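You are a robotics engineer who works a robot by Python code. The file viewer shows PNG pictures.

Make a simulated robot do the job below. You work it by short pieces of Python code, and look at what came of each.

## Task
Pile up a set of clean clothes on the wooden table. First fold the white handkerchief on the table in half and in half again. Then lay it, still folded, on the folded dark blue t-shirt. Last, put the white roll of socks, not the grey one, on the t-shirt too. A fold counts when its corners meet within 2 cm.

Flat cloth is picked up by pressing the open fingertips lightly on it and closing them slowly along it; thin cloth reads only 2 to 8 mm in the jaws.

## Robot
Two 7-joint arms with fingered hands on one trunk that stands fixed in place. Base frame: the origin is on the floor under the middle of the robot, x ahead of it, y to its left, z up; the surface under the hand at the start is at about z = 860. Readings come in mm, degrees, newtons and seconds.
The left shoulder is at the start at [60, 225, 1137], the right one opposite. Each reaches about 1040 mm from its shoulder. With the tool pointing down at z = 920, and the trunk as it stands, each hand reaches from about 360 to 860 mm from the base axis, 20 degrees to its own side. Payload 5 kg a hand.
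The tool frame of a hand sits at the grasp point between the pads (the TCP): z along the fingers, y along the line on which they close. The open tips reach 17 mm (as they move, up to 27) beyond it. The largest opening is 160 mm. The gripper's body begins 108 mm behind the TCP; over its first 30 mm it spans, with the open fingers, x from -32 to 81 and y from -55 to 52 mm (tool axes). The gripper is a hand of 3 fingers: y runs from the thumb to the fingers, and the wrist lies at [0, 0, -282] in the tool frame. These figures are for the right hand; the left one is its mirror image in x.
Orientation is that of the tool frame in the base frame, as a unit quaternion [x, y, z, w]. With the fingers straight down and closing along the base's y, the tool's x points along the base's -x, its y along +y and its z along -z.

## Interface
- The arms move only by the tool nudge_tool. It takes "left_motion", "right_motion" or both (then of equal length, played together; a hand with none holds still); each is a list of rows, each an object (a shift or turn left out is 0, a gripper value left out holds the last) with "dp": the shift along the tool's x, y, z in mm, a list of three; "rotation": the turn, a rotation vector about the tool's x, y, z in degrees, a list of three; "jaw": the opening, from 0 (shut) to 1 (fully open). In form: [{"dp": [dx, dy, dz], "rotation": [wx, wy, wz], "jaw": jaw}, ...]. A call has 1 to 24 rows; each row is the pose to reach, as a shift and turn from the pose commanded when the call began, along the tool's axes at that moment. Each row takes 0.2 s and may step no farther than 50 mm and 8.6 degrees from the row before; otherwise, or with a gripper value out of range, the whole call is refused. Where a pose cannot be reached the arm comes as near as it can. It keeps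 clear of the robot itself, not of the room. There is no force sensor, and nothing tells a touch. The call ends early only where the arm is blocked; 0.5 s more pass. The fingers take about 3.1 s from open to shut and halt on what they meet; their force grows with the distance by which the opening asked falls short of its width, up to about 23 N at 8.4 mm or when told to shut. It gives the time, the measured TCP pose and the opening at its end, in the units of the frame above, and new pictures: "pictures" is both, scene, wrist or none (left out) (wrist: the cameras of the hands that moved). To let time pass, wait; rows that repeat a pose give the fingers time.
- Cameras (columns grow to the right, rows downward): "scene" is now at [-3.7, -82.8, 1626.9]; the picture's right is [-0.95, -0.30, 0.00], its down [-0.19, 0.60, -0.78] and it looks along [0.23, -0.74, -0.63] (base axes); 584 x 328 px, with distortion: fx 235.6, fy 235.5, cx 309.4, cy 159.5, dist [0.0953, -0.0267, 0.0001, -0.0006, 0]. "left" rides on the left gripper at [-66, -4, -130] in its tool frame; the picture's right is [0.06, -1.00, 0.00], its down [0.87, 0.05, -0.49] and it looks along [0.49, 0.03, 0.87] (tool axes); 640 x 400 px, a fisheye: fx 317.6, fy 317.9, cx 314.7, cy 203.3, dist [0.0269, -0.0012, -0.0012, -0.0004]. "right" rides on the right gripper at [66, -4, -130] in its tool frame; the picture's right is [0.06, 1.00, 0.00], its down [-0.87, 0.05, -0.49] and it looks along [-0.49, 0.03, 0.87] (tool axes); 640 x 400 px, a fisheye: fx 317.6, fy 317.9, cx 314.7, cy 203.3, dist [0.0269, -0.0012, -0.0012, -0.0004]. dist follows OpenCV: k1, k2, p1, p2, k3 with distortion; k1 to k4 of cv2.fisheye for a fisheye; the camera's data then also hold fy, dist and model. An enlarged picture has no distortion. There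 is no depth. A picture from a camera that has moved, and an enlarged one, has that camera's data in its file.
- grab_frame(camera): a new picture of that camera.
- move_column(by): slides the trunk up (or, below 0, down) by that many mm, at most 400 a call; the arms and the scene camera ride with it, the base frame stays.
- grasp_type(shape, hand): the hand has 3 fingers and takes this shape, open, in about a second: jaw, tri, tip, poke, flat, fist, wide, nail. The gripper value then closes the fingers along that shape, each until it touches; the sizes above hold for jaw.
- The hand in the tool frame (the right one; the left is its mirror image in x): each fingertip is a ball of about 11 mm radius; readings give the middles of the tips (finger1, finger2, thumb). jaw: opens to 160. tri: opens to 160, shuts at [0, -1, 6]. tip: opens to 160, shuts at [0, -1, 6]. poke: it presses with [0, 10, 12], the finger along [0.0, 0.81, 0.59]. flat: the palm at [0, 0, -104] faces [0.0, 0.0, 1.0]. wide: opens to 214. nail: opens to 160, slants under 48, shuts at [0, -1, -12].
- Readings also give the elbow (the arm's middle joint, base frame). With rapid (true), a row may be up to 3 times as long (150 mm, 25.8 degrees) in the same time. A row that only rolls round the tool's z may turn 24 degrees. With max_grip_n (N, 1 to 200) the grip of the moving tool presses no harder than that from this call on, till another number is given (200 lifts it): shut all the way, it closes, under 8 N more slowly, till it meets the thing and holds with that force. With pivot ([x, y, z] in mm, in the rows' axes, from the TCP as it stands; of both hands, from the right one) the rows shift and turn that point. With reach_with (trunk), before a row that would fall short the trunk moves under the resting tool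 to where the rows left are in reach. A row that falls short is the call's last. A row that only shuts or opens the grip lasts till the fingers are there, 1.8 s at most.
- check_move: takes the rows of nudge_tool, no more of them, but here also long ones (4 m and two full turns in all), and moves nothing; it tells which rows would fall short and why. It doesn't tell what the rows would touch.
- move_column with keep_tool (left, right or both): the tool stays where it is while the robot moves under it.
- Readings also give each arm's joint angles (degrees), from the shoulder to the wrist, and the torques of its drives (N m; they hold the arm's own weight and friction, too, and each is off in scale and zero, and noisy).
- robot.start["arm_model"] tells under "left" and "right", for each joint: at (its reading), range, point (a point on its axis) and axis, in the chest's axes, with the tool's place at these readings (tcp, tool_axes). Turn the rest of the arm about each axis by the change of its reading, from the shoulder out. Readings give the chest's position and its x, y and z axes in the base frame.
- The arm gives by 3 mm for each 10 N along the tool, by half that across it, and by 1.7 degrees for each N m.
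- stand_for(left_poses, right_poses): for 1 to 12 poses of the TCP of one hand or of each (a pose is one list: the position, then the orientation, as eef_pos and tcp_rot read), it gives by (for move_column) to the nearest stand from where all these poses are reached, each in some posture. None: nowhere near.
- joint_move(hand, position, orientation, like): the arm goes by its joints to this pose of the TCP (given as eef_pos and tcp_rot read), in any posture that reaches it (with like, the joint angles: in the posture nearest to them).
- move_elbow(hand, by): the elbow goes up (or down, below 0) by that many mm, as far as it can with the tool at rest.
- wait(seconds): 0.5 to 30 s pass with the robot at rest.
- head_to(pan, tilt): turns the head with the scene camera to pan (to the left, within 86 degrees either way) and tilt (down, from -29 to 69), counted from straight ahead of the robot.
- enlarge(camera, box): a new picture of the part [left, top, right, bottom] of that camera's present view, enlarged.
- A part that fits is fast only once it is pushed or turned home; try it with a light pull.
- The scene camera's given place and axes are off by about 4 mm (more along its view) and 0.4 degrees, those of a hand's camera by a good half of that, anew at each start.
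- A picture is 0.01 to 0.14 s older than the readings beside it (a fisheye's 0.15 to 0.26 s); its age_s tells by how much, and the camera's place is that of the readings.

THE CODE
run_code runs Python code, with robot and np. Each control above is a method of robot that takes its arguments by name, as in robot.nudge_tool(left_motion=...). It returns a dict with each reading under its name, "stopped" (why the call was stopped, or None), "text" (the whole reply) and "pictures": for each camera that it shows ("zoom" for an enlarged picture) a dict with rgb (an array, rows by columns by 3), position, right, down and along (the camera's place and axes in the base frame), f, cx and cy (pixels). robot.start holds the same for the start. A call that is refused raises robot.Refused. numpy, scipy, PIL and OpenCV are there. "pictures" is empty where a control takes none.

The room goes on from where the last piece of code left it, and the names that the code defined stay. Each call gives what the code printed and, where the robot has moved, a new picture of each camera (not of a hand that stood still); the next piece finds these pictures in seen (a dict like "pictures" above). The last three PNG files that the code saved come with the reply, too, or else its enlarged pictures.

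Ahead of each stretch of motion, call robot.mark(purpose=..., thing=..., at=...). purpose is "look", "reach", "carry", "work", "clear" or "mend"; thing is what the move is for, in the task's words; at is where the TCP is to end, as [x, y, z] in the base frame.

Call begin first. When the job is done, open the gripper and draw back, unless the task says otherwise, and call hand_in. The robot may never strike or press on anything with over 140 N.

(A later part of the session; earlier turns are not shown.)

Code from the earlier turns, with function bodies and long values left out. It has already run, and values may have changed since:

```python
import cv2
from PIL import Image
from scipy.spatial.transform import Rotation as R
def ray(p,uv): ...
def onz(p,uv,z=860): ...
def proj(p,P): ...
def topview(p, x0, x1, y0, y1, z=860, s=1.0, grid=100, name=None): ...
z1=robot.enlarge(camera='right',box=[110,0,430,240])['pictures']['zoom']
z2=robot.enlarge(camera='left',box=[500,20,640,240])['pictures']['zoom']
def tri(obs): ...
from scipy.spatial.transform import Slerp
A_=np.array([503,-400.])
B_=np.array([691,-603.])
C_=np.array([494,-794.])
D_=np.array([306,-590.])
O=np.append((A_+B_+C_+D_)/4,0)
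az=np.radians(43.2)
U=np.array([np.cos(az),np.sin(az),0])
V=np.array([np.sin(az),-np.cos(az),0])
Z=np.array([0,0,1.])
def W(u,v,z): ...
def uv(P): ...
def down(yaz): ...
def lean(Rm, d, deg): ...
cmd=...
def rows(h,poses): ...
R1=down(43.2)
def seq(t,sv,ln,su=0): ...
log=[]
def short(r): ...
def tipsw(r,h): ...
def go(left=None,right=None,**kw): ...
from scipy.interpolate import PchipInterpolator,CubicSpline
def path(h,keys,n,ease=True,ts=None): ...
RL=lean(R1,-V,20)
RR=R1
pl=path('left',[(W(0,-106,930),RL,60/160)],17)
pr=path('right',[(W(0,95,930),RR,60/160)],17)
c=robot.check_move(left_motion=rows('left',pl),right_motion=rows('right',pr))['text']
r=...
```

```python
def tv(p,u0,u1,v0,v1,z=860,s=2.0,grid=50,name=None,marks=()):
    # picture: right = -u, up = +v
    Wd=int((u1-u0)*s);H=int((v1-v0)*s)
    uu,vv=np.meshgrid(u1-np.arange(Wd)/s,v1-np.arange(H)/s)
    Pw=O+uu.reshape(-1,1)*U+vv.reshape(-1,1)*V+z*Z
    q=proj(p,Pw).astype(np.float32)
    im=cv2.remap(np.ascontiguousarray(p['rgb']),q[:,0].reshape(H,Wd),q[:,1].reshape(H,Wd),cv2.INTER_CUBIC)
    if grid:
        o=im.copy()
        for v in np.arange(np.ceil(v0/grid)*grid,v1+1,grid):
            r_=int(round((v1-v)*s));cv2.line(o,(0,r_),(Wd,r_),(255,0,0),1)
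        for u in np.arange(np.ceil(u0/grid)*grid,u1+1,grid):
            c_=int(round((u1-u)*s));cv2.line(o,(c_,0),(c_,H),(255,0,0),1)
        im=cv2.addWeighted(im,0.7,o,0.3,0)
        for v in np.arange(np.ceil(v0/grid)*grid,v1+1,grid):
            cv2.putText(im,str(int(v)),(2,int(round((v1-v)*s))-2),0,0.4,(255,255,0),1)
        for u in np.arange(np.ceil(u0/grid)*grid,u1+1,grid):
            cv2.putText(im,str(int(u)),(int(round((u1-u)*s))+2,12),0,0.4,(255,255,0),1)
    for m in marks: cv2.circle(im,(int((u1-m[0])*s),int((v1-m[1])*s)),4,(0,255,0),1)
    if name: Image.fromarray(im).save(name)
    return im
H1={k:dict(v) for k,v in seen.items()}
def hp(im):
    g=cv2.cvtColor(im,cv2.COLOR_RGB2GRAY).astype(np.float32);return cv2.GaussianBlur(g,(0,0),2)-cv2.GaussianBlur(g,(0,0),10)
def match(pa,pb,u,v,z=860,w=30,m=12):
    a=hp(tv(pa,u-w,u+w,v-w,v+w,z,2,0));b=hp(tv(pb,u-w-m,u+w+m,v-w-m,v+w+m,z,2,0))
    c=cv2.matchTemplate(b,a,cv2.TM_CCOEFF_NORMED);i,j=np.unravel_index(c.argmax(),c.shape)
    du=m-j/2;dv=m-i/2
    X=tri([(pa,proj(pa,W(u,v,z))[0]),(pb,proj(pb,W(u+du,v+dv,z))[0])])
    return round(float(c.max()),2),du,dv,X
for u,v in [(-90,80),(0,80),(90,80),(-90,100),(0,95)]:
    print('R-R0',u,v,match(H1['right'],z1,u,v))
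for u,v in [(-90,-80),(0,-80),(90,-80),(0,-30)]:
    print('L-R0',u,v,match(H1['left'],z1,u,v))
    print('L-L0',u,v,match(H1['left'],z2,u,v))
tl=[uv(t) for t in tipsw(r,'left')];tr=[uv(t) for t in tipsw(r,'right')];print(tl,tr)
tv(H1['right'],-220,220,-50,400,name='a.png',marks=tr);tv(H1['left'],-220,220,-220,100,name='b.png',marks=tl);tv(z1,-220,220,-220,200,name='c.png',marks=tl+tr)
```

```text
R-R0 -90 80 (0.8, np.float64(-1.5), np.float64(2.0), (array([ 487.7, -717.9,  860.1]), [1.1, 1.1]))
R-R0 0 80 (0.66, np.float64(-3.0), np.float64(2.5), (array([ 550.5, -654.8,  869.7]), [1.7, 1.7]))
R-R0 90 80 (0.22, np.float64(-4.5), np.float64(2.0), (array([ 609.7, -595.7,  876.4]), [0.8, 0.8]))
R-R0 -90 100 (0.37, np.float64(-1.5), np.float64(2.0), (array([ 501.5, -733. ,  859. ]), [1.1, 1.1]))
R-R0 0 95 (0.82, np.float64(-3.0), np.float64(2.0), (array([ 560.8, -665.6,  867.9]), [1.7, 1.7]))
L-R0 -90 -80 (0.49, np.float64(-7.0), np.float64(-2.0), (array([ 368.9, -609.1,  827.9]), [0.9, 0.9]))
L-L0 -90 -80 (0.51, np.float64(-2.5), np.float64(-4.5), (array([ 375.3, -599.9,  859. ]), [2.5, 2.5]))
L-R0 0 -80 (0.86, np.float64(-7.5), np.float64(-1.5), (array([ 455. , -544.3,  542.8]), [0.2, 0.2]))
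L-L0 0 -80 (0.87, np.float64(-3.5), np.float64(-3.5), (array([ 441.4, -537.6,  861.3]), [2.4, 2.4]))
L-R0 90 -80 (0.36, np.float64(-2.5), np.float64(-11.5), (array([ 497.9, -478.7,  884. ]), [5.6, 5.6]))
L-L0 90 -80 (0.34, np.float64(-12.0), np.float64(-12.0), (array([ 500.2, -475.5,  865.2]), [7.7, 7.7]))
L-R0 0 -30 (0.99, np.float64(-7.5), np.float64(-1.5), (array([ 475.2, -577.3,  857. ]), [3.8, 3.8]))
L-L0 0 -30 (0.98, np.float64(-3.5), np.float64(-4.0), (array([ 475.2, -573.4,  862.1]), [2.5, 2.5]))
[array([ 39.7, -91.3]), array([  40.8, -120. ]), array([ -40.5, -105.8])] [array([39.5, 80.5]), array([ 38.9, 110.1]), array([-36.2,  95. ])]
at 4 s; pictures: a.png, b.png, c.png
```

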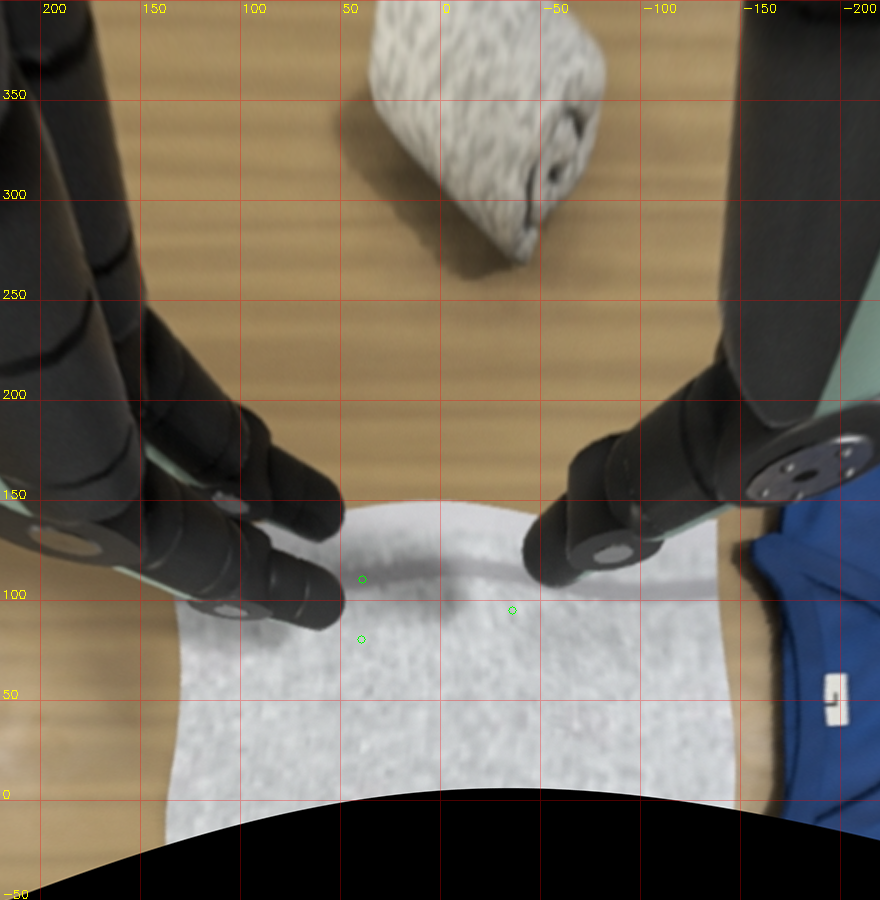

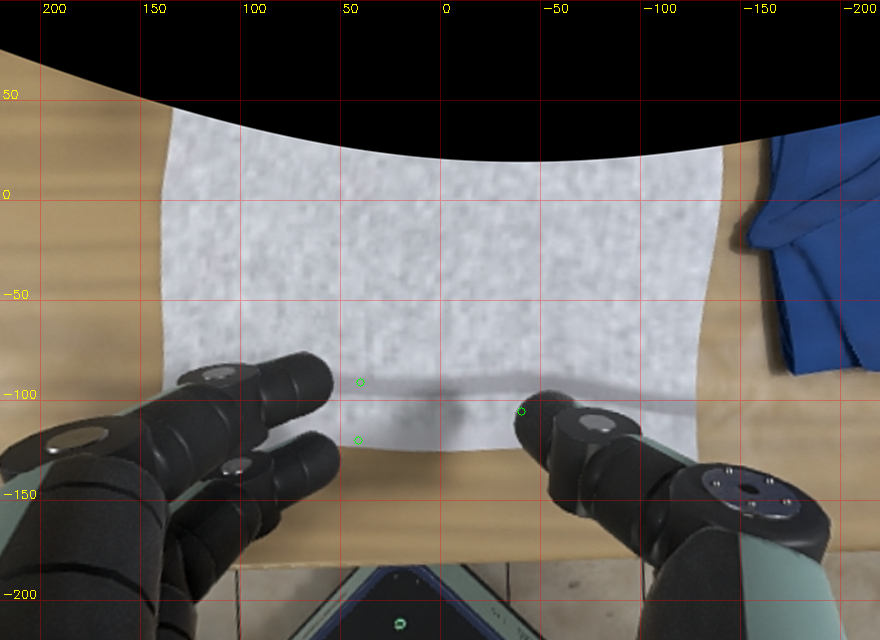

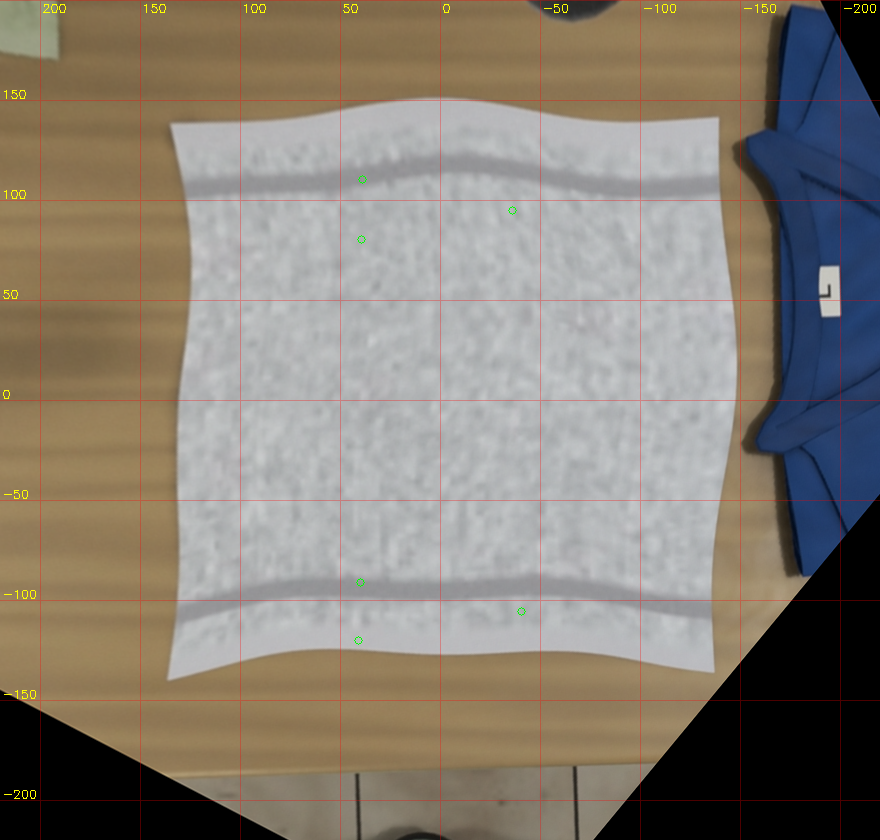

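```python
zr=robot.enlarge(camera='right',box=[190,90,460,290])['pictures']['zoom']
zl=robot.enlarge(camera='left',box=[180,90,450,290])['pictures']['zoom']
for h,z,nm in (('right',zr,'a.png'),('left',zl,'b.png')):
    im=z['rgb'].copy()
    im=(255*(im/255.)**0.6).astype(np.uint8)
    for t in tipsw(r,h):
        d=t-z['position'];D=np.linalg.norm(d);d/=D
        a=np.cross(d,Z);a/=np.linalg.norm(a);b=np.cross(d,a)
        th=np.linspace(0,2*np.pi,40)
        q=proj(z,t+11*(np.cos(th)[:,None]*a+np.sin(th)[:,None]*b))
        for x in q: cv2.circle(im,(int(round(x[0])),int(round(x[1]))),1,(255,0,0),-1)
        print(h,D,z['f']/D)
    Image.fromarray(im).save(nm)
```

```text
right 152.2806403256984 4.464782907044699
right 164.11267912026346 4.142885264226064
right 153.925030146763 4.417085378198304
left 151.29999555018532 4.497686847414891
left 164.9808491998331 4.124721161883124
left 155.06521352229478 4.3884762065101075
at 4 s; pictures: a.png, b.png
```

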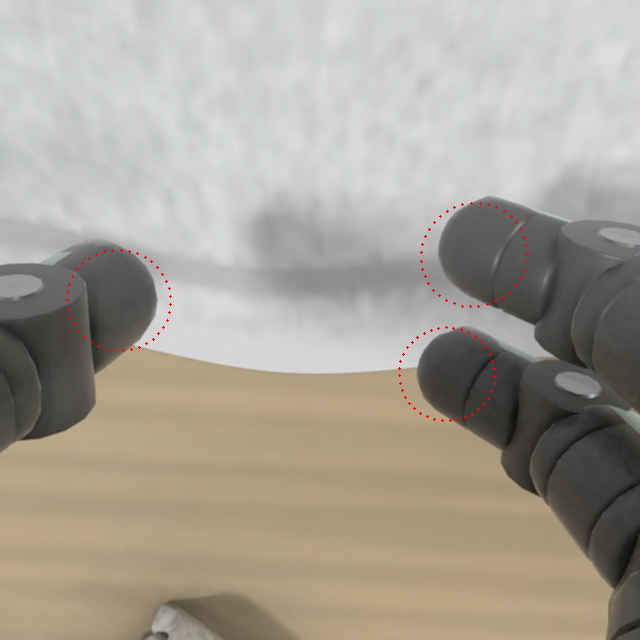

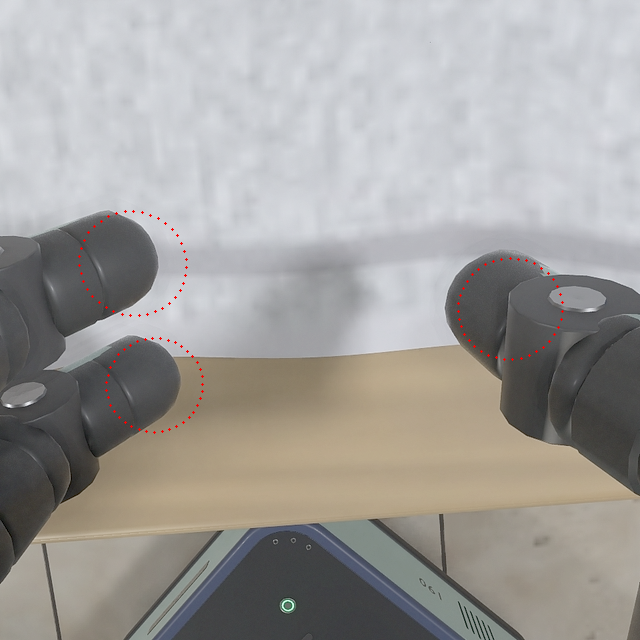

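```python
def pinch_pose(h,Rbase,u,v,zb,w,cap=9,rx=None):
    # tips' undersides at height zb, thumb and lowest finger level, their middle over (u,v)
    s=w+22
    f=[np.array([15,s/2-.3,6.1]),np.array([-15,s/2-.3,6.1])];t=np.array([0,-s/2-.3,4.9])
    def dz(a):
        Rm=Rbase*R.from_rotvec([np.radians(a),0,0]);return Rm.apply(t)[2]-min(Rm.apply(x)[2] for x in f),Rm
    if rx is None:
        aa=np.linspace(-cap,cap,181);a=aa[np.argmin([abs(dz(x)[0]) for x in aa])]
    else:a=rx
    d,Rm=dz(a)
    lo=min(Rm.apply(x)[2] for x in f);zt=Rm.apply(t)[2]
    mid=Rm.apply(((f[0]+f[1])/2+t)/2)
    p=W(u,v,0)-mid;p[2]=zb+11-(lo+zt)/2
    return (p,Rm,w/160)
RLb=lean(R1,-V,22)
offL=np.array([-1.0,0,1.0]);offR=np.array([0.5,0,0.3])
def PL(zb,w,**k):
    p,Rm,j=pinch_pose('left',RLb,2,-97,zb,w,**k);return (p-offL,Rm,j)
def PR(zb,w,**k):
    p,Rm,j=pinch_pose('right',R1,0,95,zb,w,cap=1.5,**k);return (p-offR,Rm,j)
ws=[60,50,40,30,20,10,0]
print(robot.check_move(left_motion=rows('left',[PL(859,w) for w in ws]),right_motion=rows('right',[PR(859,w) for w in ws]))['text'])
for w in ws: print(w,PL(859,w)[0].round(1),np.degrees((RLb.inv()*PL(859,w)[1]).as_rotvec()).round(1),PR(859,w)[0].round(1))
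```

```text
every row is in reach
left fingertips at the last pose, as now bent (base frame): [[471.0, -505.0, 883.0], [452.0, -485.0, 872.0], [407.0, -553.0, 867.0]]
right fingertips at the last pose, as now bent (base frame): [[582.0, -629.0, 871.0], [602.0, -650.0, 871.0], [537.0, -691.0, 870.0]]
60 [ 433.  -523.3  876.9] [-5.1  0.  -0. ] [ 563.2 -665.9  875.2]
50 [ 433.  -523.3  876.9] [-5.8 -0.   0. ] [ 563.2 -665.9  875.2]
40 [ 432.9 -523.4  876.9] [-6.7  0.  -0. ] [ 563.2 -665.9  875.2]
30 [ 432.8 -523.5  876.9] [-8. -0. -0.] [ 563.2 -665.9  875.2]
20 [ 432.7 -523.6  876.9] [-9. -0. -0.] [ 563.1 -665.9  875.2]
10 [ 432.7 -523.6  876.9] [-9. -0. -0.] [ 563.1 -665.9  875.2]
0 [ 432.7 -523.6  876.9] [-9. -0. -0.] [ 563.1 -665.9  875.2]
at 4 s; pictures: scene
```

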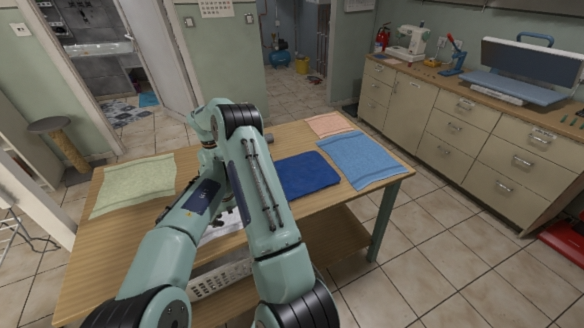

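```python
def rep(r,hs=('left','right')):
    for h in hs:
        t=tipsw(r,h)
        print(h,'tipbottom',(t[:,2]-11).round(1),'uv',uv(t).tolist(),'tool',r[h+'_fingertips'],'tq',r[h+'_joint torques'])
r=go(path('left',[PL(865,60)],5),path('right',[PR(865,60)],5));rep(r)
r=go(path('left',[PL(860,60)],2),path('right',[PR(860,60)],2));rep(r)
```

```text
left max step 12.5 1.4
right max step 12.8 0.2
left err [ 0.3 -0.3  1.1] [ 0.1  0.2 -0.2] width 60.5
right err [ 1.4 -1.8 -0.4] [-0.1 -0.2  0. ] width 60.0
left tipbottom [876.8 865.1 865.2] uv [[43.6, -83.3], [44.8, -111.6], [-39.2, -95.0]] tool [[-14.9, 40.8, 5.4], [15.7, 41.9, 5.9], [0.0, -42.3, 4.7]] tq [-2.58, -33.71, -0.8, -12.8, -0.53, -0.59, -0.19]
right tipbottom [864.5 864.  863.7] uv [[39.0, 81.6], [38.9, 112.1], [-41.7, 97.4]] tool [[15.4, 39.3, 5.9], [-15.1, 39.2, 6.5], [-0.4, -41.4, 5.4]] tq [-9.21, -20.19, 4.93, -8.73, -0.13, 0.11, 0.07]
left max step 2.5 0.0
right max step 2.5 0.0
left err [-2.1  0.6  4.9] [-0.5  0.  -0.1] width 60.4
right err [ 0.  -2.   2.2] [-0.2 -0.   0. ] width 59.8
left tipbottom [875.6 863.6 863.9] uv [[42.5, -85.7], [43.7, -113.9], [-39.1, -96.5]] tool [[-14.9, 40.8, 5.4], [15.7, 41.9, 5.9], [-0.4, -41.1, 5.4]] tq [-2.05, -28.34, -1.12, -10.3, -0.48, -0.17, -0.28]
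right tipbottom [861.9 861.4 861.5] uv [[37.8, 80.8], [37.7, 111.3], [-42.9, 96.6]] tool [[15.4, 39.3, 5.9], [-15.1, 39.2, 6.5], [-0.4, -41.4, 5.4]] tq [-9.05, -18.19, 4.32, -8.27, -0.32, -0.15, 0.05]
at 6 s; pictures: scene, right, left
```

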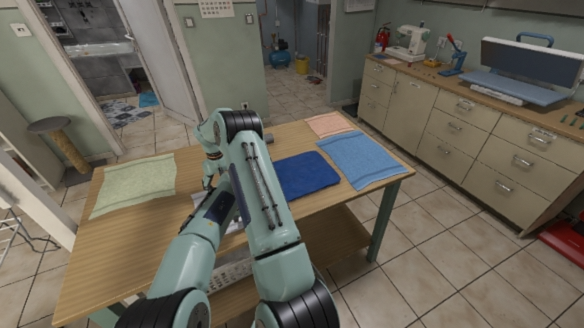

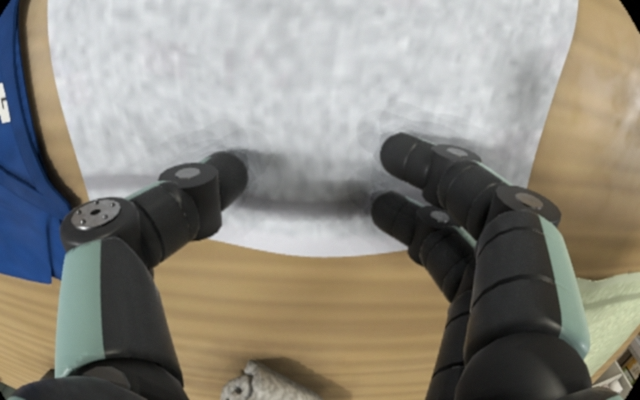

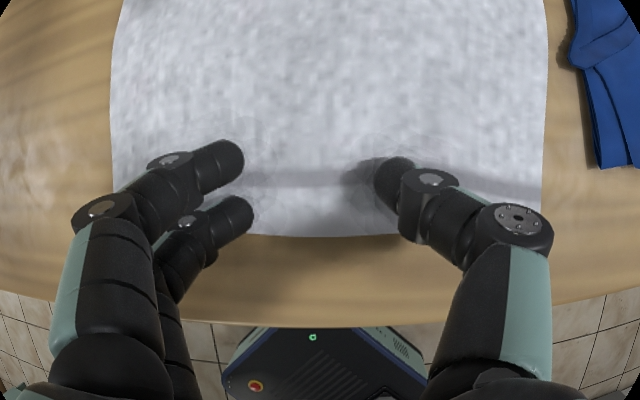

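```python
H2={k:dict(v) for k,v in seen.items()}
ws=list(range(56,-1,-4))+[0,0]
robot.mark(purpose='work',thing='white handkerchief: pinch its midline',at=[float(x) for x in PR(859.5,0)[0]])
def PR2(zb,w):
    p,Rm,j=PR(zb,w);return (p+1.5*U,Rm,j)
r=go([PL(860.5,w) for w in ws],[PR2(859.5,w) for w in ws]);rep(r)
```

```text
left err [-1.3  0.1  4.2] [ 0.   0.  -0.1] width 0.0
right err [1.5 0.1 2.8] [-0.1 -0.3  0.1] width 7.3
left tipbottom [874.5 863.2 870.2] uv [[7.8, -84.5], [8.0, -111.6], [-1.4, -98.5]] tool [[-14.8, 6.1, 3.9], [14.5, 6.2, 4.2], [-0.2, -2.8, 1.2]] tq [-2.67, -29.48, 0.03, -11.74, 0.07, -0.52, -0.17]
right tipbottom [862.9 862.7 864.8] uv [[12.3, 80.4], [13.4, 111.0], [-7.1, 95.8]] tool [[15.2, 9.8, 4.8], [-15.4, 10.8, 5.2], [-0.2, -9.6, 2.4]] tq [-8.11, -17.51, 4.03, -6.42, -0.25, 0.58, 0.03]
at 12 s; pictures: scene, right, left
```

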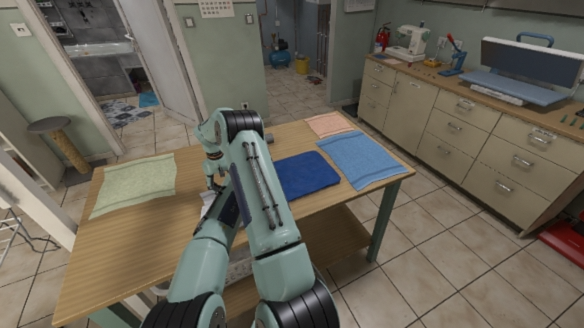

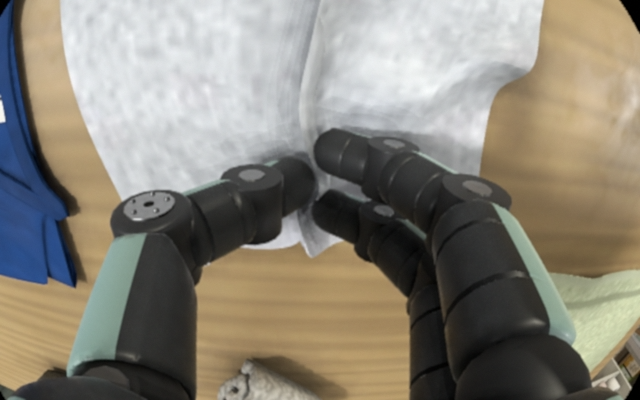

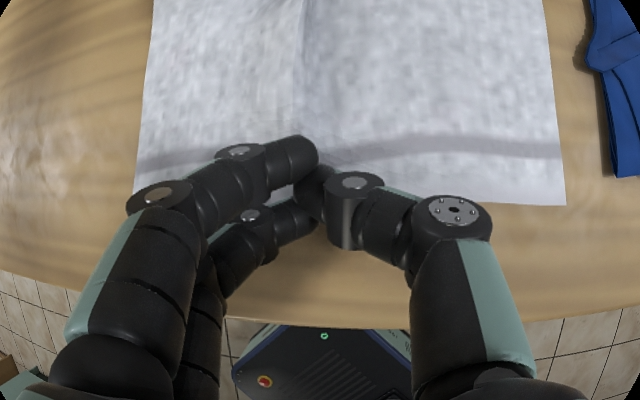

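```python
H3={k:dict(v) for k,v in seen.items()}
zr=robot.enlarge(camera='right',box=[30,0,600,330])['pictures']['zoom']
zl=robot.enlarge(camera='left',box=[60,0,620,300])['pictures']['zoom']
zl2=robot.enlarge(camera='left',box=[200,60,420,280])['pictures']['zoom']
a=tv(zr,-200,200,-200,200,z=862,marks=uv(tipsw(r,'right')));b=tv(zl,-200,200,-200,200,z=862,marks=uv(tipsw(r,'left')))
Image.fromarray(a).save('a.png');Image.fromarray(b).save('b.png');Image.fromarray(zl2['rgb']).save('c.png')
```

```text
at 12 s; pictures: a.png, b.png, c.png
```

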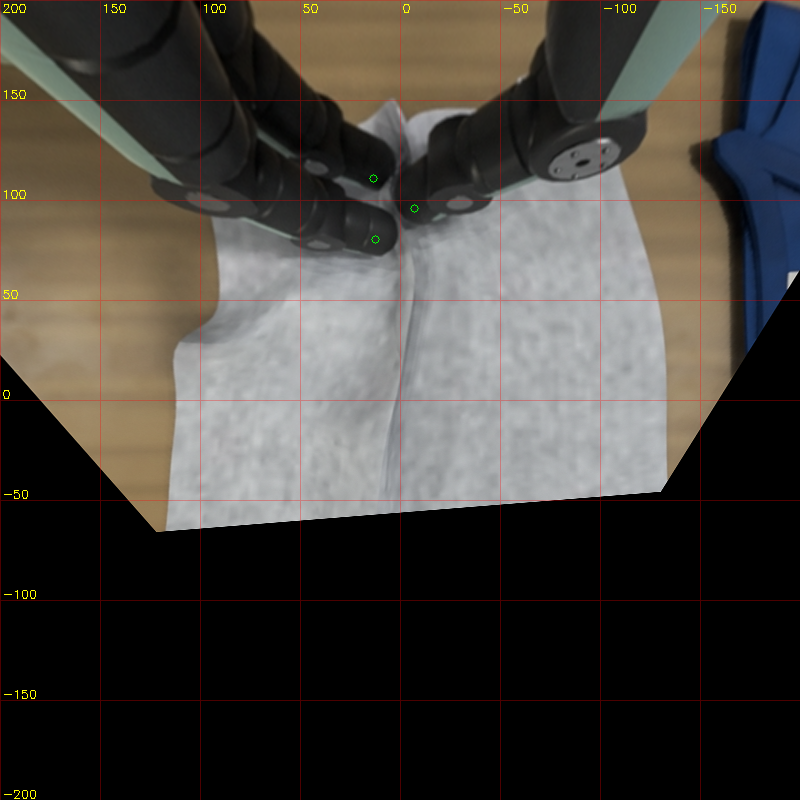

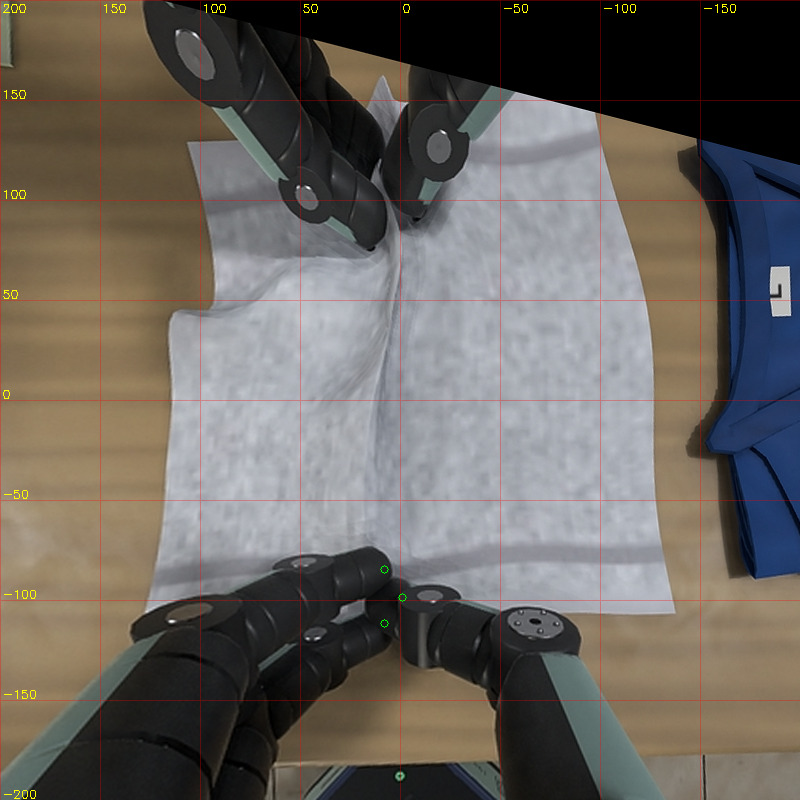

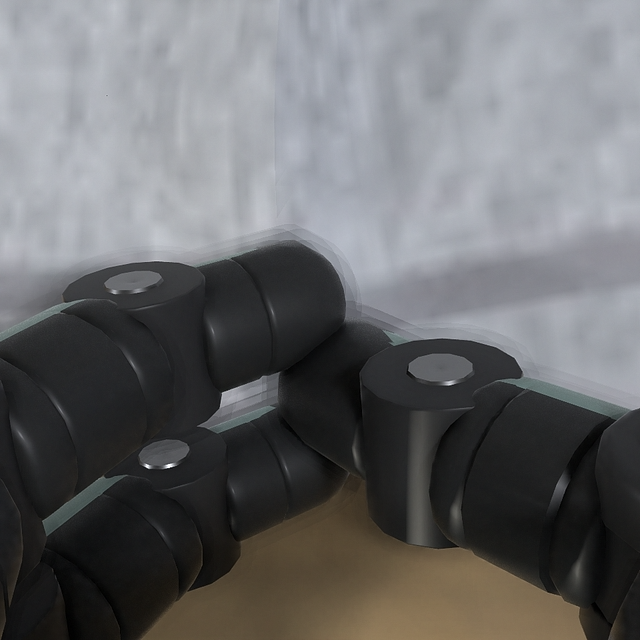

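```python
zm=robot.enlarge(camera='left',box=[170,0,450,170])['pictures']['zoom']
def hp2(im,a=1.5,b=8):
    g=cv2.cvtColor(im,cv2.COLOR_RGB2GRAY).astype(np.float32);return cv2.GaussianBlur(g,(0,0),a)-cv2.GaussianBlur(g,(0,0),b)
ref=hp2(tv(z1,-150,150,-150,160,861,2,0))
refL=hp2(tv(H1['left'],-150+7.5,150+7.5,-150+1.5,160+1.5,860,2,0))
cur=hp2(tv(zl,-200,200,-200,200,862,2,0))
def find(refim,cur,u,v,w=14,m=45,angs=range(-16,17,4),cu1=200,cv1=200):
    cx=(150-u)*2;cy=(160-v)*2;best=(-1,)
    x0=max(int((cu1-u-m-w)*2),0);y0=max(int((cv1-v-m-w)*2),0)
    sub=cur[y0:int((cv1-v+m+w)*2),x0:int((cu1-u+m+w)*2)]
    for a in angs:
        M=cv2.getRotationMatrix2D((cx,cy),a,1);M[:,2]+=[2*w-cx,2*w-cy]
        t=cv2.warpAffine(refim,M,(4*w,4*w))
        c=cv2.matchTemplate(sub,t,cv2.TM_CCOEFF_NORMED);i,j=np.unravel_index(c.argmax(),c.shape)
        if c.max()>best[0]:best=(round(float(c.max()),2),cu1-(x0+j+2*w)/2,cv1-(y0+i+2*w)/2,a)
    return best
for v in (-70,-50,-25,0):
    print('v',v,[(u,)+tuple(float(x) for x in find(refL,cur,u,v)) for u in (110,80,55,35,18,-18,-35,-55,-80,-110)])
Image.fromarray(np.clip((zm['rgb'].astype(float)-110)*2.2,0,255).astype(np.uint8)).save('a.png')
Image.fromarray(np.clip((zr['rgb'].astype(float)-110)*1.9,0,255).astype(np.uint8)).save('b.png')
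print(zl['position'],uv(zl['position']),uv(zr['position']))
```

```text
v -70 [(110, 0.77, 123.0, -89.5, 12.0), (80, 0.82, 35.0, -65.0, -8.0), (55, 0.92, 10.5, -66.0, 0.0), (35, 0.59, 31.0, -60.5, -4.0), (18, 0.53, 50.5, -52.5, -8.0), (-18, 0.92, -13.5, -59.5, 8.0), (-35, 0.96, -30.0, -57.0, 8.0), (-55, 0.98, -49.0, -54.5, 8.0), (-80, 0.97, -72.5, -51.0, 8.0), (-110, 0.98, -101.0, -46.5, 8.0)]
v -50 [(110, 0.97, 95.5, -36.5, -8.0), (80, 0.97, 66.5, -40.0, -8.0), (55, 0.47, 95.5, -22.0, 16.0), (35, 0.49, 12.0, -47.0, 4.0), (18, 0.47, -20.0, -55.0, -16.0), (-18, 0.91, -10.5, -40.0, 8.0), (-35, 0.92, -27.0, -38.0, 8.0), (-55, 0.97, -46.0, -35.0, 8.0), (-80, 0.96, -69.0, -31.5, 8.0), (-110, 0.98, -98.0, -27.0, 8.0)]
v -25 [(110, 0.97, 93.0, -13.0, -4.0), (80, 0.96, 64.0, -16.0, -8.0), (55, 0.51, 46.0, -3.0, 4.0), (35, 0.48, 21.5, -31.0, -8.0), (18, 0.43, -10.5, 15.0, 0.0), (-18, 0.9, -6.5, -15.5, 8.0), (-35, 0.94, -23.5, -13.5, 8.0), (-55, 0.95, -42.0, -11.0, 8.0), (-80, 0.97, -65.0, -7.5, 8.0), (-110, 0.96, -93.5, -3.0, 8.0)]
v 0 [(110, 0.91, 91.0, 12.0, -4.0), (80, 0.96, 61.0, 7.5, -8.0), (55, 0.55, 37.0, 6.0, -8.0), (35, 0.48, 45.5, -1.0, -8.0), (18, 0.42, -15.5, 7.5, 8.0), (-18, 0.44, 25.0, 28.0, 8.0), (-35, 0.55, -19.5, 10.0, 8.0), (-55, 0.4, -38.5, 13.5, 4.0), (-80, 0.57, -61.0, 16.0, 4.0), (-110, 0.78, -89.5, 21.5, 8.0)]
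[ 423.4 -548.7 1025.5] [-21.9 -86.4] [-5.5 30.3]
at 12 s; pictures: a.png, b.png
```

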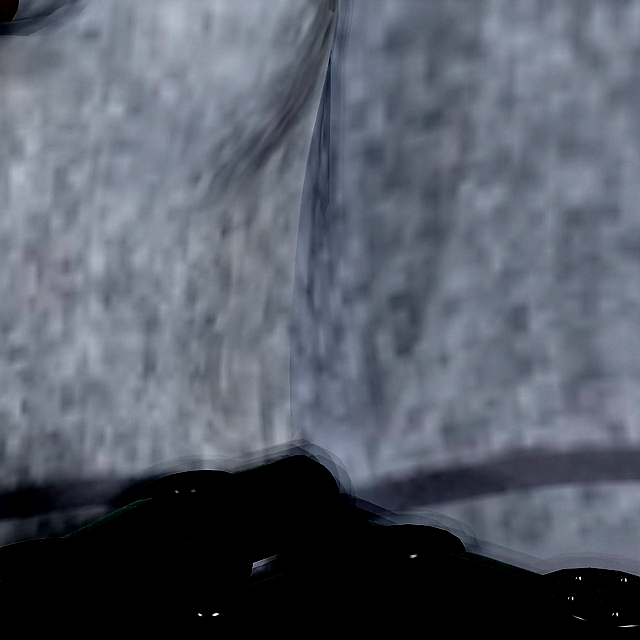

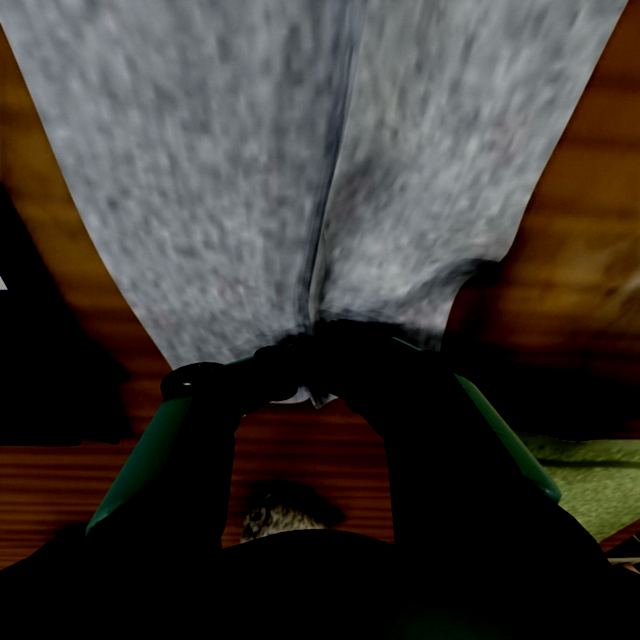

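```python
def PL2(zb,w,t,u=-3,v=-69,cap=10):
    p,Rm,j=pinch_pose('left',lean(R1,-V,t),u,v,zb,w,cap=cap);return (p-offL,Rm,j)
for t in (25,27,29,31):
    ps=[PL2(885,40,t),PL2(858,60,t),PL2(858,30,t),PL2(858,0,t)]
    print(t,robot.check_move(left_motion=rows('left',ps))['text'].split('\nleft fingertips')[0])
    print([np.degrees((lean(R1,-V,t).inv()*p[1]).as_rotvec())[0].round(1) for p in ps])
```

```text
25 left hand would fall short: row 1, 3, 4 (row 1: the arm is stretched; short by 11.0 mm and 1.0 degrees; no clear posture reaches the last pose from here; it does with the tool turned by [-20.0, -22.0, -5.0] degrees about the base axes; with reach_with the robot looks for a place from which the rows are in reach)
[np.float64(-7.6), np.float64(-5.8), np.float64(-9.0), np.float64(-10.0)]
27 every row is in reach
[np.float64(-8.2), np.float64(-6.2), np.float64(-9.8), np.float64(-10.0)]
29 every row is in reach
[np.float64(-8.8), np.float64(-6.7), np.float64(-10.0), np.float64(-10.0)]
31 every row is in reach
[np.float64(-9.4), np.float64(-7.1), np.float64(-10.0), np.float64(-10.0)]
at 12 s; pictures: scene
```

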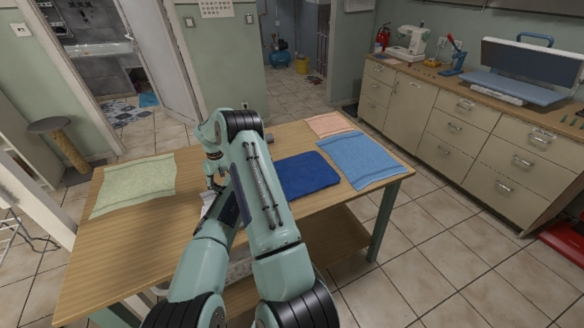

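```python
robot.mark(purpose='mend',thing='white handkerchief: left pinch missed, pinch again',at=[float(x) for x in PL2(859,60,28)[0]])
ps=[PL(868,0),PL(876,8),PL2(880,20,23,u=1,v=-93),PL2(882,32,24.5,u=0,v=-86),PL2(882,44,26,u=-1,v=-79),PL2(880,56,27.3,u=-2,v=-73),PL2(876,60,28),PL2(870,60,28),PL2(865,60,28),PL2(861,60,28),PL2(858.5,60,28)]
c=robot.check_move(left_motion=rows('left',ps))['text'];print(c)
if c.startswith('every'):
    r=go(ps);rep(r)
```

```text
every row is in reach
left fingertips at the last pose, as now bent (base frame): [[462.0, -554.0, 881.0], [444.0, -534.0, 867.0], [446.0, -550.0, 876.0]]
left err [-0.9 -1.4  5.4] [-0.3  0.2  0.2] width 58.6
left tipbottom [877.  863.3 863.8] uv [[36.5, -56.2], [36.3, -83.5], [-43.0, -65.8]] tool [[-15.5, 40.2, 6.1], [15.0, 40.2, 5.4], [-0.4, -39.6, 4.5]] tq [-2.06, -26.61, -0.7, -10.18, 0.07, -0.41, -0.13]
right tipbottom [863.  862.6 864.9] uv [[12.2, 80.1], [12.3, 110.6], [-7.3, 95.6]] tool [[15.2, 9.8, 4.8], [-15.3, 9.9, 5.4], [-0.2, -9.6, 2.4]] tq [-7.54, -17.89, 3.82, -6.35, -0.31, 0.63, 0.02]
at 15 s; pictures: scene, left
```

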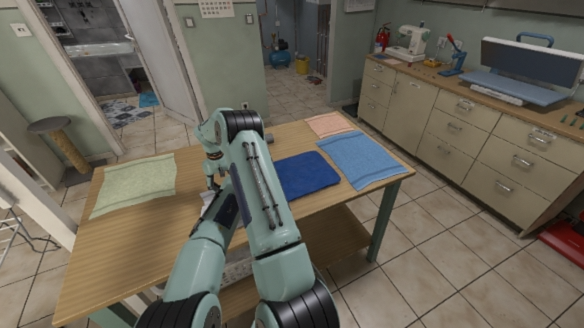

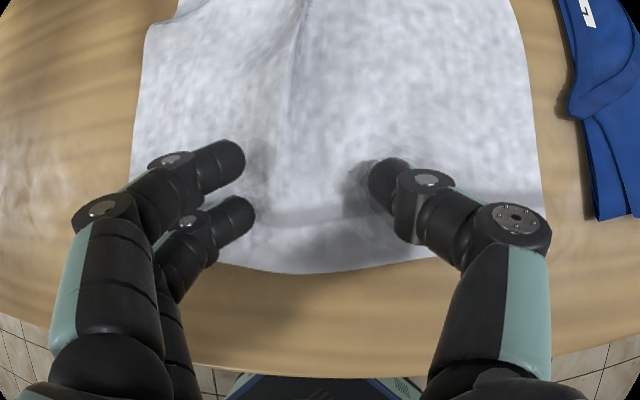

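```python
H4=dict(seen['left'])
r=go([PL2(858.5,w,28) for w in range(56,27,-4)],pictures='wrist');rep(r,['left'])
zl=robot.enlarge(camera='left',box=[60,0,620,300])['pictures']['zoom']
tv(zl,-200,200,-200,200,z=862,marks=uv(tipsw(r,'left')),name='a.png');
```

```text
left err [-1.4 -0.9  6. ] [-0.2 -0.2 -0.3] width 25.9
left tipbottom [877.5 863.1 864.6] uv [[19.6, -57.8], [18.0, -83.2], [-26.0, -67.4]] tool [[-14.4, 23.7, 5.5], [14.8, 21.9, 5.8], [0.0, -22.5, 4.3]] tq [-0.74, -26.56, -0.78, -10.07, -0.08, 0.01, -0.14]
at 17 s; pictures: scene, left, a.png
```

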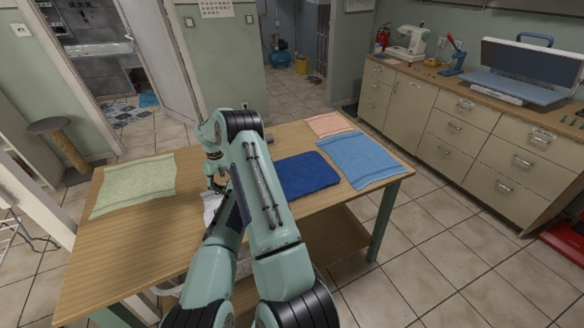

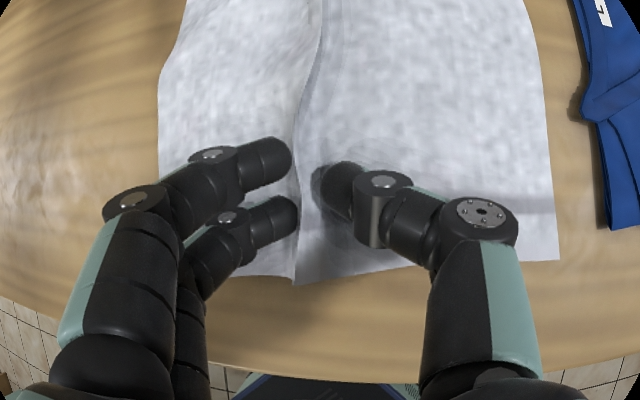

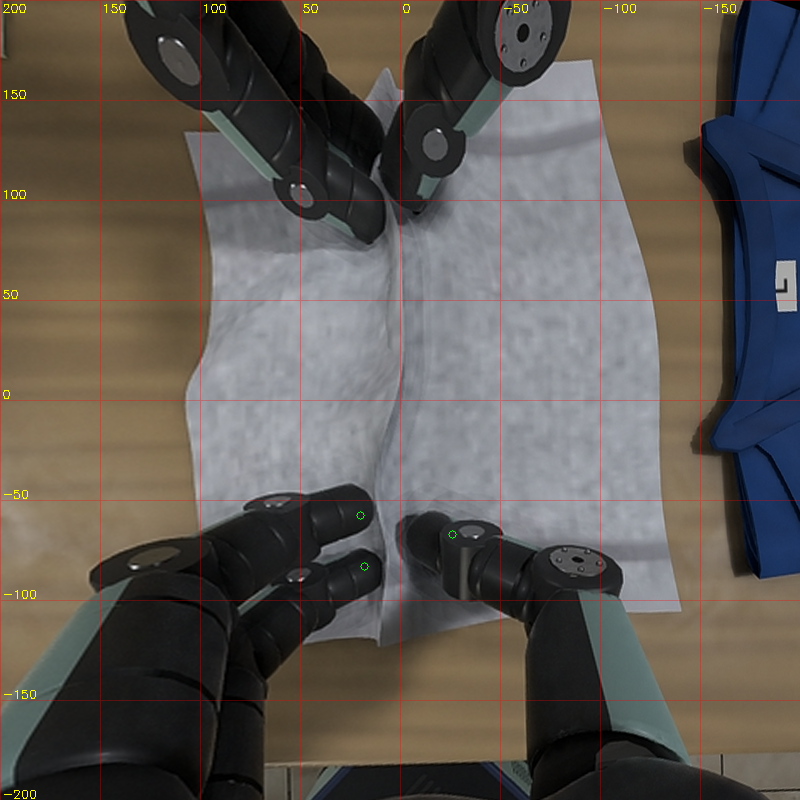

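```python
def tipsm(w):
    s=w+22
    return np.array([15,s/2-.3,6.1]),np.array([0,-s/2-.3,4.9])
f0=cmd['left'][0]+cmd['left'][1].apply(tipsm(28)[0]);print(uv(f0),f0[2]-11)
def PF(w,b,t,fxy,zb,cap=13):
    Rb=lean(R1,-V,t);f,th=tipsm(w)
    aa=np.linspace(-cap,cap,261)
    Rs=[Rb*R.from_rotvec([np.radians(a),0,0]) for a in aa]
    i=int(np.argmin([abs((Rm.apply(f)[2]-Rm.apply(th)[2])-b) for Rm in Rs]));Rm=Rs[i]
    p=np.array(fxy,float)-Rm.apply(f);p[2]=zb+11-min(Rm.apply(f)[2],Rm.apply(th)[2])
    return (p,Rm,w/160)
zc=f0[2]-11
ps=[PF(w,-3,28,f0,zc+1) for w in (33,39,45,51)]+[PF(51,-0.5,28.5,f0,zc),PF(51,2.2,29,f0,zc-.5),PF(51,2.2,29,f0,zc-.5)]+[PF(w,2.2,29+(51-w)/20,f0,zc-.5) for w in (47,43,39,35,31,27,23,19)]
for p in ps: print(uv(p[0]),p[0][2].round(1),np.degrees((RLb.inv()*p[1]).as_rotvec()).round(1))
c=robot.check_move(left_motion=rows('left',ps))['text'];print(c)
```

```text
[ 22.5 -83.3] 857.2902991100192
[ -5.2 -71.6] 879.2 [-6.  -6.  -0.3]
[ -8.2 -71.6] 879.2 [-5.4 -6.  -0.3]
[-11.1 -71.6] 879.2 [-4.9 -6.  -0.3]
[-14.1 -71.6] 879.2 [-4.5 -6.  -0.2]
[-14.2 -71. ] 876.9 [-6.9 -6.5 -0.4]
[-14.3 -70.2] 877.3 [-9.5 -7.  -0.6]
[-14.3 -70.2] 877.3 [-9.5 -7.  -0.6]
[-12.3 -70.2] 877.3 [-10.1  -7.2  -0.6]
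[-10.3 -70.2] 877.3 [-10.8  -7.4  -0.7]
[ -8.4 -70.2] 877.3 [-11.6  -7.6  -0.8]
[ -6.4 -70.2] 877.4 [-12.5  -7.8  -0.9]
[ -4.4 -70.4] 877.1 [-13.   -8.   -0.9]
[ -2.5 -70.6] 876.7 [-13.   -8.2  -0.9]
[ -0.5 -70.9] 876.3 [-13.   -8.4  -1. ]
[  1.4 -71.1] 876.6 [-13.   -8.6  -1. ]
every row is in reach
left fingertips at the last pose, as now bent (base frame): [[477.0, -537.0, 884.0], [458.0, -520.0, 869.0], [438.0, -562.0, 869.0]]
at 17 s; pictures: scene
```

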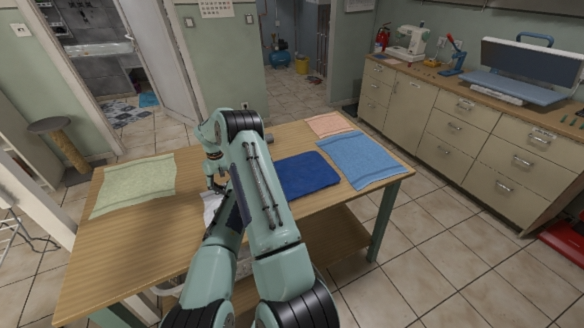

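```python
r=go(ps,pictures='wrist');rep(r,['left'])
zl=robot.enlarge(camera='left',box=[60,0,620,300])['pictures']['zoom']
tv(zl,-200,200,-200,200,z=862,marks=uv(tipsw(r,'left')),name='a.png');
```

```text
left err [-0.  -0.1  4.9] [ 0.  -0.3  0. ] width 14.3
left tipbottom [877.6 861.8 866. ] uv [[15.2, -56.8], [16.1, -83.2], [-8.4, -68.6]] tool [[-15.9, 13.2, 4.3], [14.9, 14.1, 4.6], [0.2, -10.7, 2.8]] tq [-2.26, -27.74, -0.22, -10.44, 0.16, -0.05, -0.13]
at 21 s; pictures: scene, left, a.png
```

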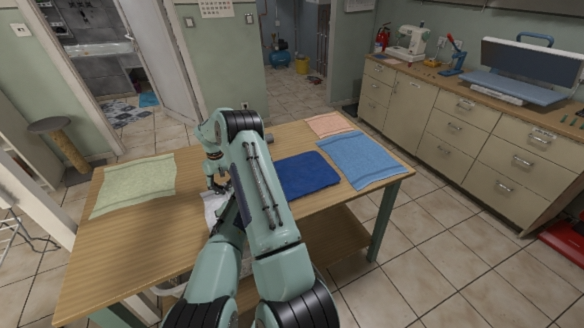

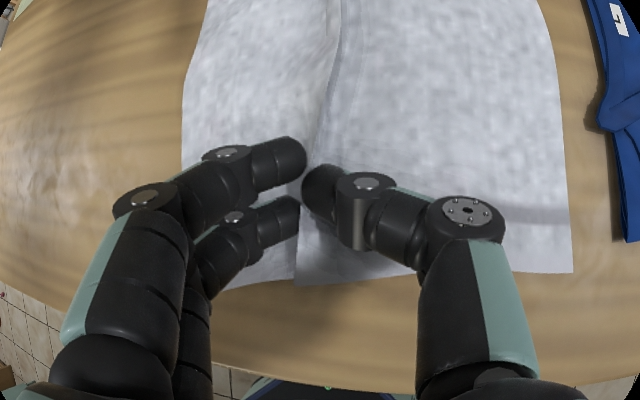

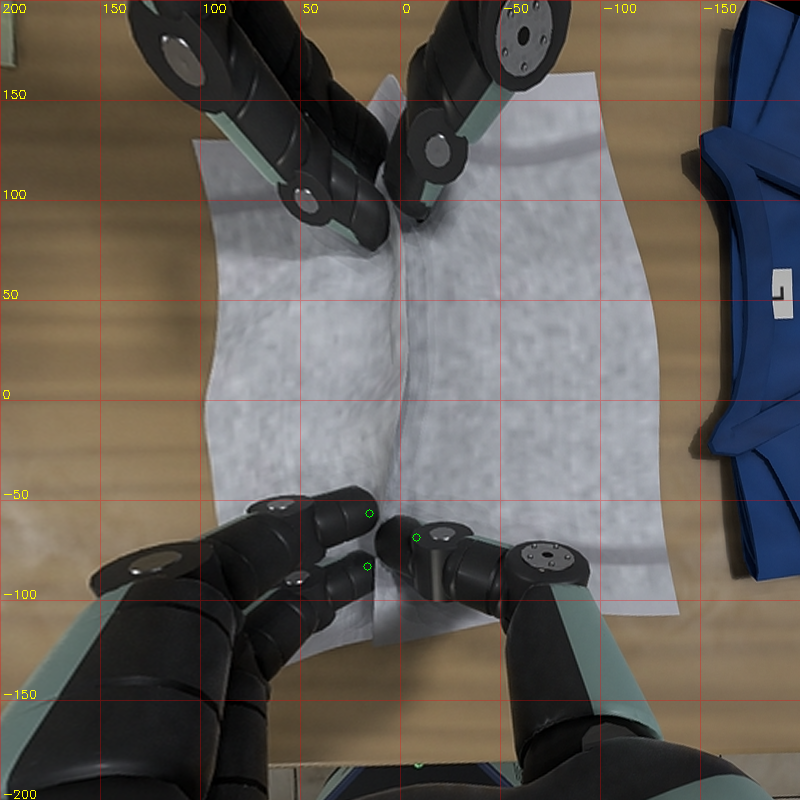

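```python
def bright(im,g=0.6): return (255*(im/255.)**g).astype(np.uint8)
zz=robot.enlarge(camera='left',box=[220,120,400,300])['pictures']['zoom']
im=bright(zz['rgb'],0.75)
def circ(im,z,r,h):
    for t in tipsw(r,h):
        d=t-z['position'];d/=np.linalg.norm(d)
        a=np.cross(d,Z);a/=np.linalg.norm(a);b=np.cross(d,a)
        th=np.linspace(0,2*np.pi,40)
        for x in proj(z,t+11*(np.cos(th)[:,None]*a+np.sin(th)[:,None]*b)): cv2.circle(im,(int(round(x[0])),int(round(x[1]))),1,(255,0,0),-1)
circ(im,zz,r,'left');Image.fromarray(im).save('a.png')
z5=robot.enlarge(camera='left',box=[270,0,420,60])['pictures']['zoom']
Image.fromarray(bright(z5['rgb'],0.8)).save('b.png')
z6=robot.enlarge(camera='right',box=[100,0,540,20])['pictures']['zoom']
Image.fromarray(bright(z6['rgb'],0.8)).save('c.png')
```

```text
at 21 s; pictures: a.png, b.png, c.png
```

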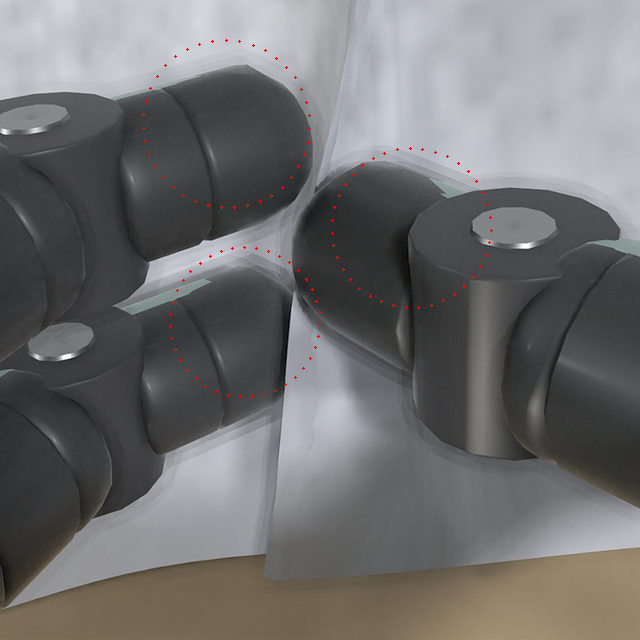

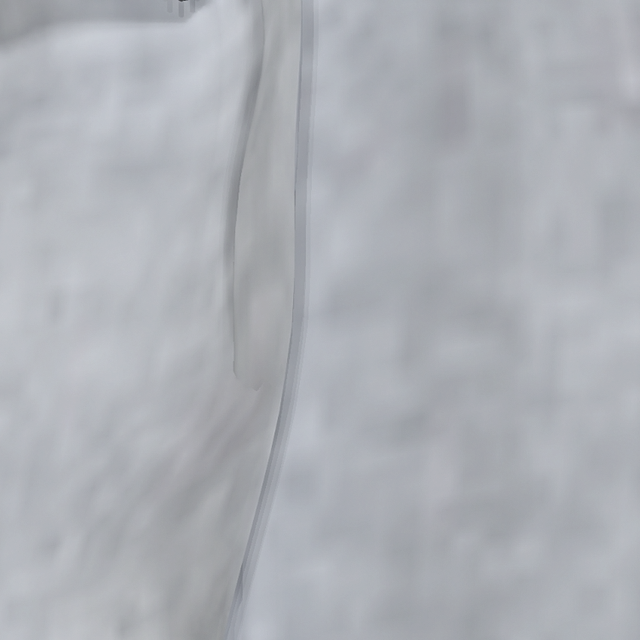

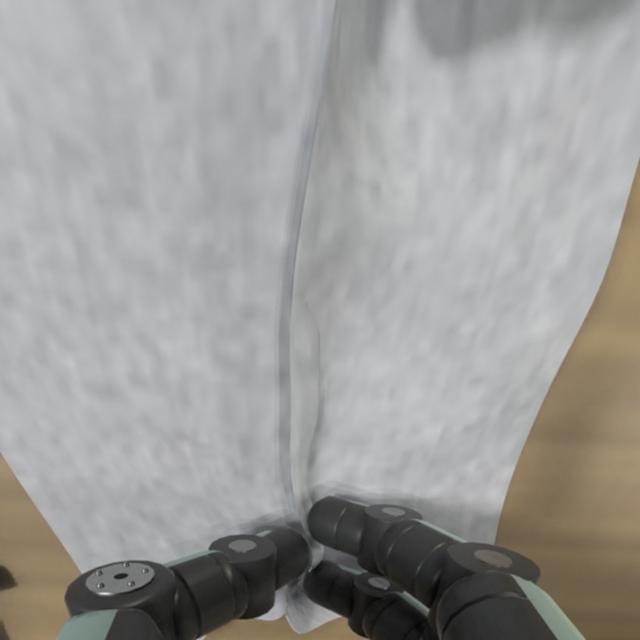

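```python
def toolpt(p,uvp,r,h,x):
    Rm=R.from_quat(r[h+'_tcp_rot']);o=Rm.inv().apply(p['position']-np.array(r[h+'_eef_pos']));d=Rm.inv().apply(ray(p,uvp)[0])
    return o+d*(x-o[0])/d[0]
for x in (-13,-15,-17):
    k=toolpt(zz,(515,228),r,'left',x);print('thumb DIP now',k.round(1))
    kk=k.copy();kk[0]=-x
    Rm=R.from_quat(r['left_tcp_rot']);print(' far end centre z',(np.array(r['left_eef_pos'])+Rm.apply(kk)).round(1))
print('tips',r['left_fingertips'])
print('upper finger DIP',toolpt(zz,(28,119),r,'left',-15-13).round(1),'lower',toolpt(zz,(60,342),r,'left',15-13).round(1))
r4=log[4]
print([ (i,l['clock']) for i,l in enumerate(log)])
print('H4 thumb DIP',toolpt(H4,(427,181),r4,'left',-15).round(1),'PIP',toolpt(H4,(516,217),r4,'left',-18).round(1),r4['left_fingertips'])
```

```text
thumb DIP now [-13.  -20.8 -25.6]
 far end centre z [ 417.  -546.2  892.2]
thumb DIP now [-15.  -20.2 -29.7]
 far end centre z [ 414.2 -543.6  894.7]
thumb DIP now [-17.  -19.6 -33.7]
 far end centre z [ 411.3 -541.1  897.1]
tips [[-15.9, 13.2, 4.3], [14.9, 14.1, 4.6], [0.2, -10.7, 2.8]]
upper finger DIP [-28.   30.3 -23.5] lower [  2.   33.6 -19.6]
[(0, 4.0), (1, 5.5), (2, 6.4), (3, 11.8), (4, 14.5), (5, 16.9), (6, 20.4)]
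H4 thumb DIP [-15.  -42.2 -29.4] PIP [-18.  -60.4 -61.4] [[-15.5, 40.2, 6.1], [15.0, 40.2, 5.4], [-0.4, -39.6, 4.5]]
at 21 s; pictures: none, as the robot has not moved
```

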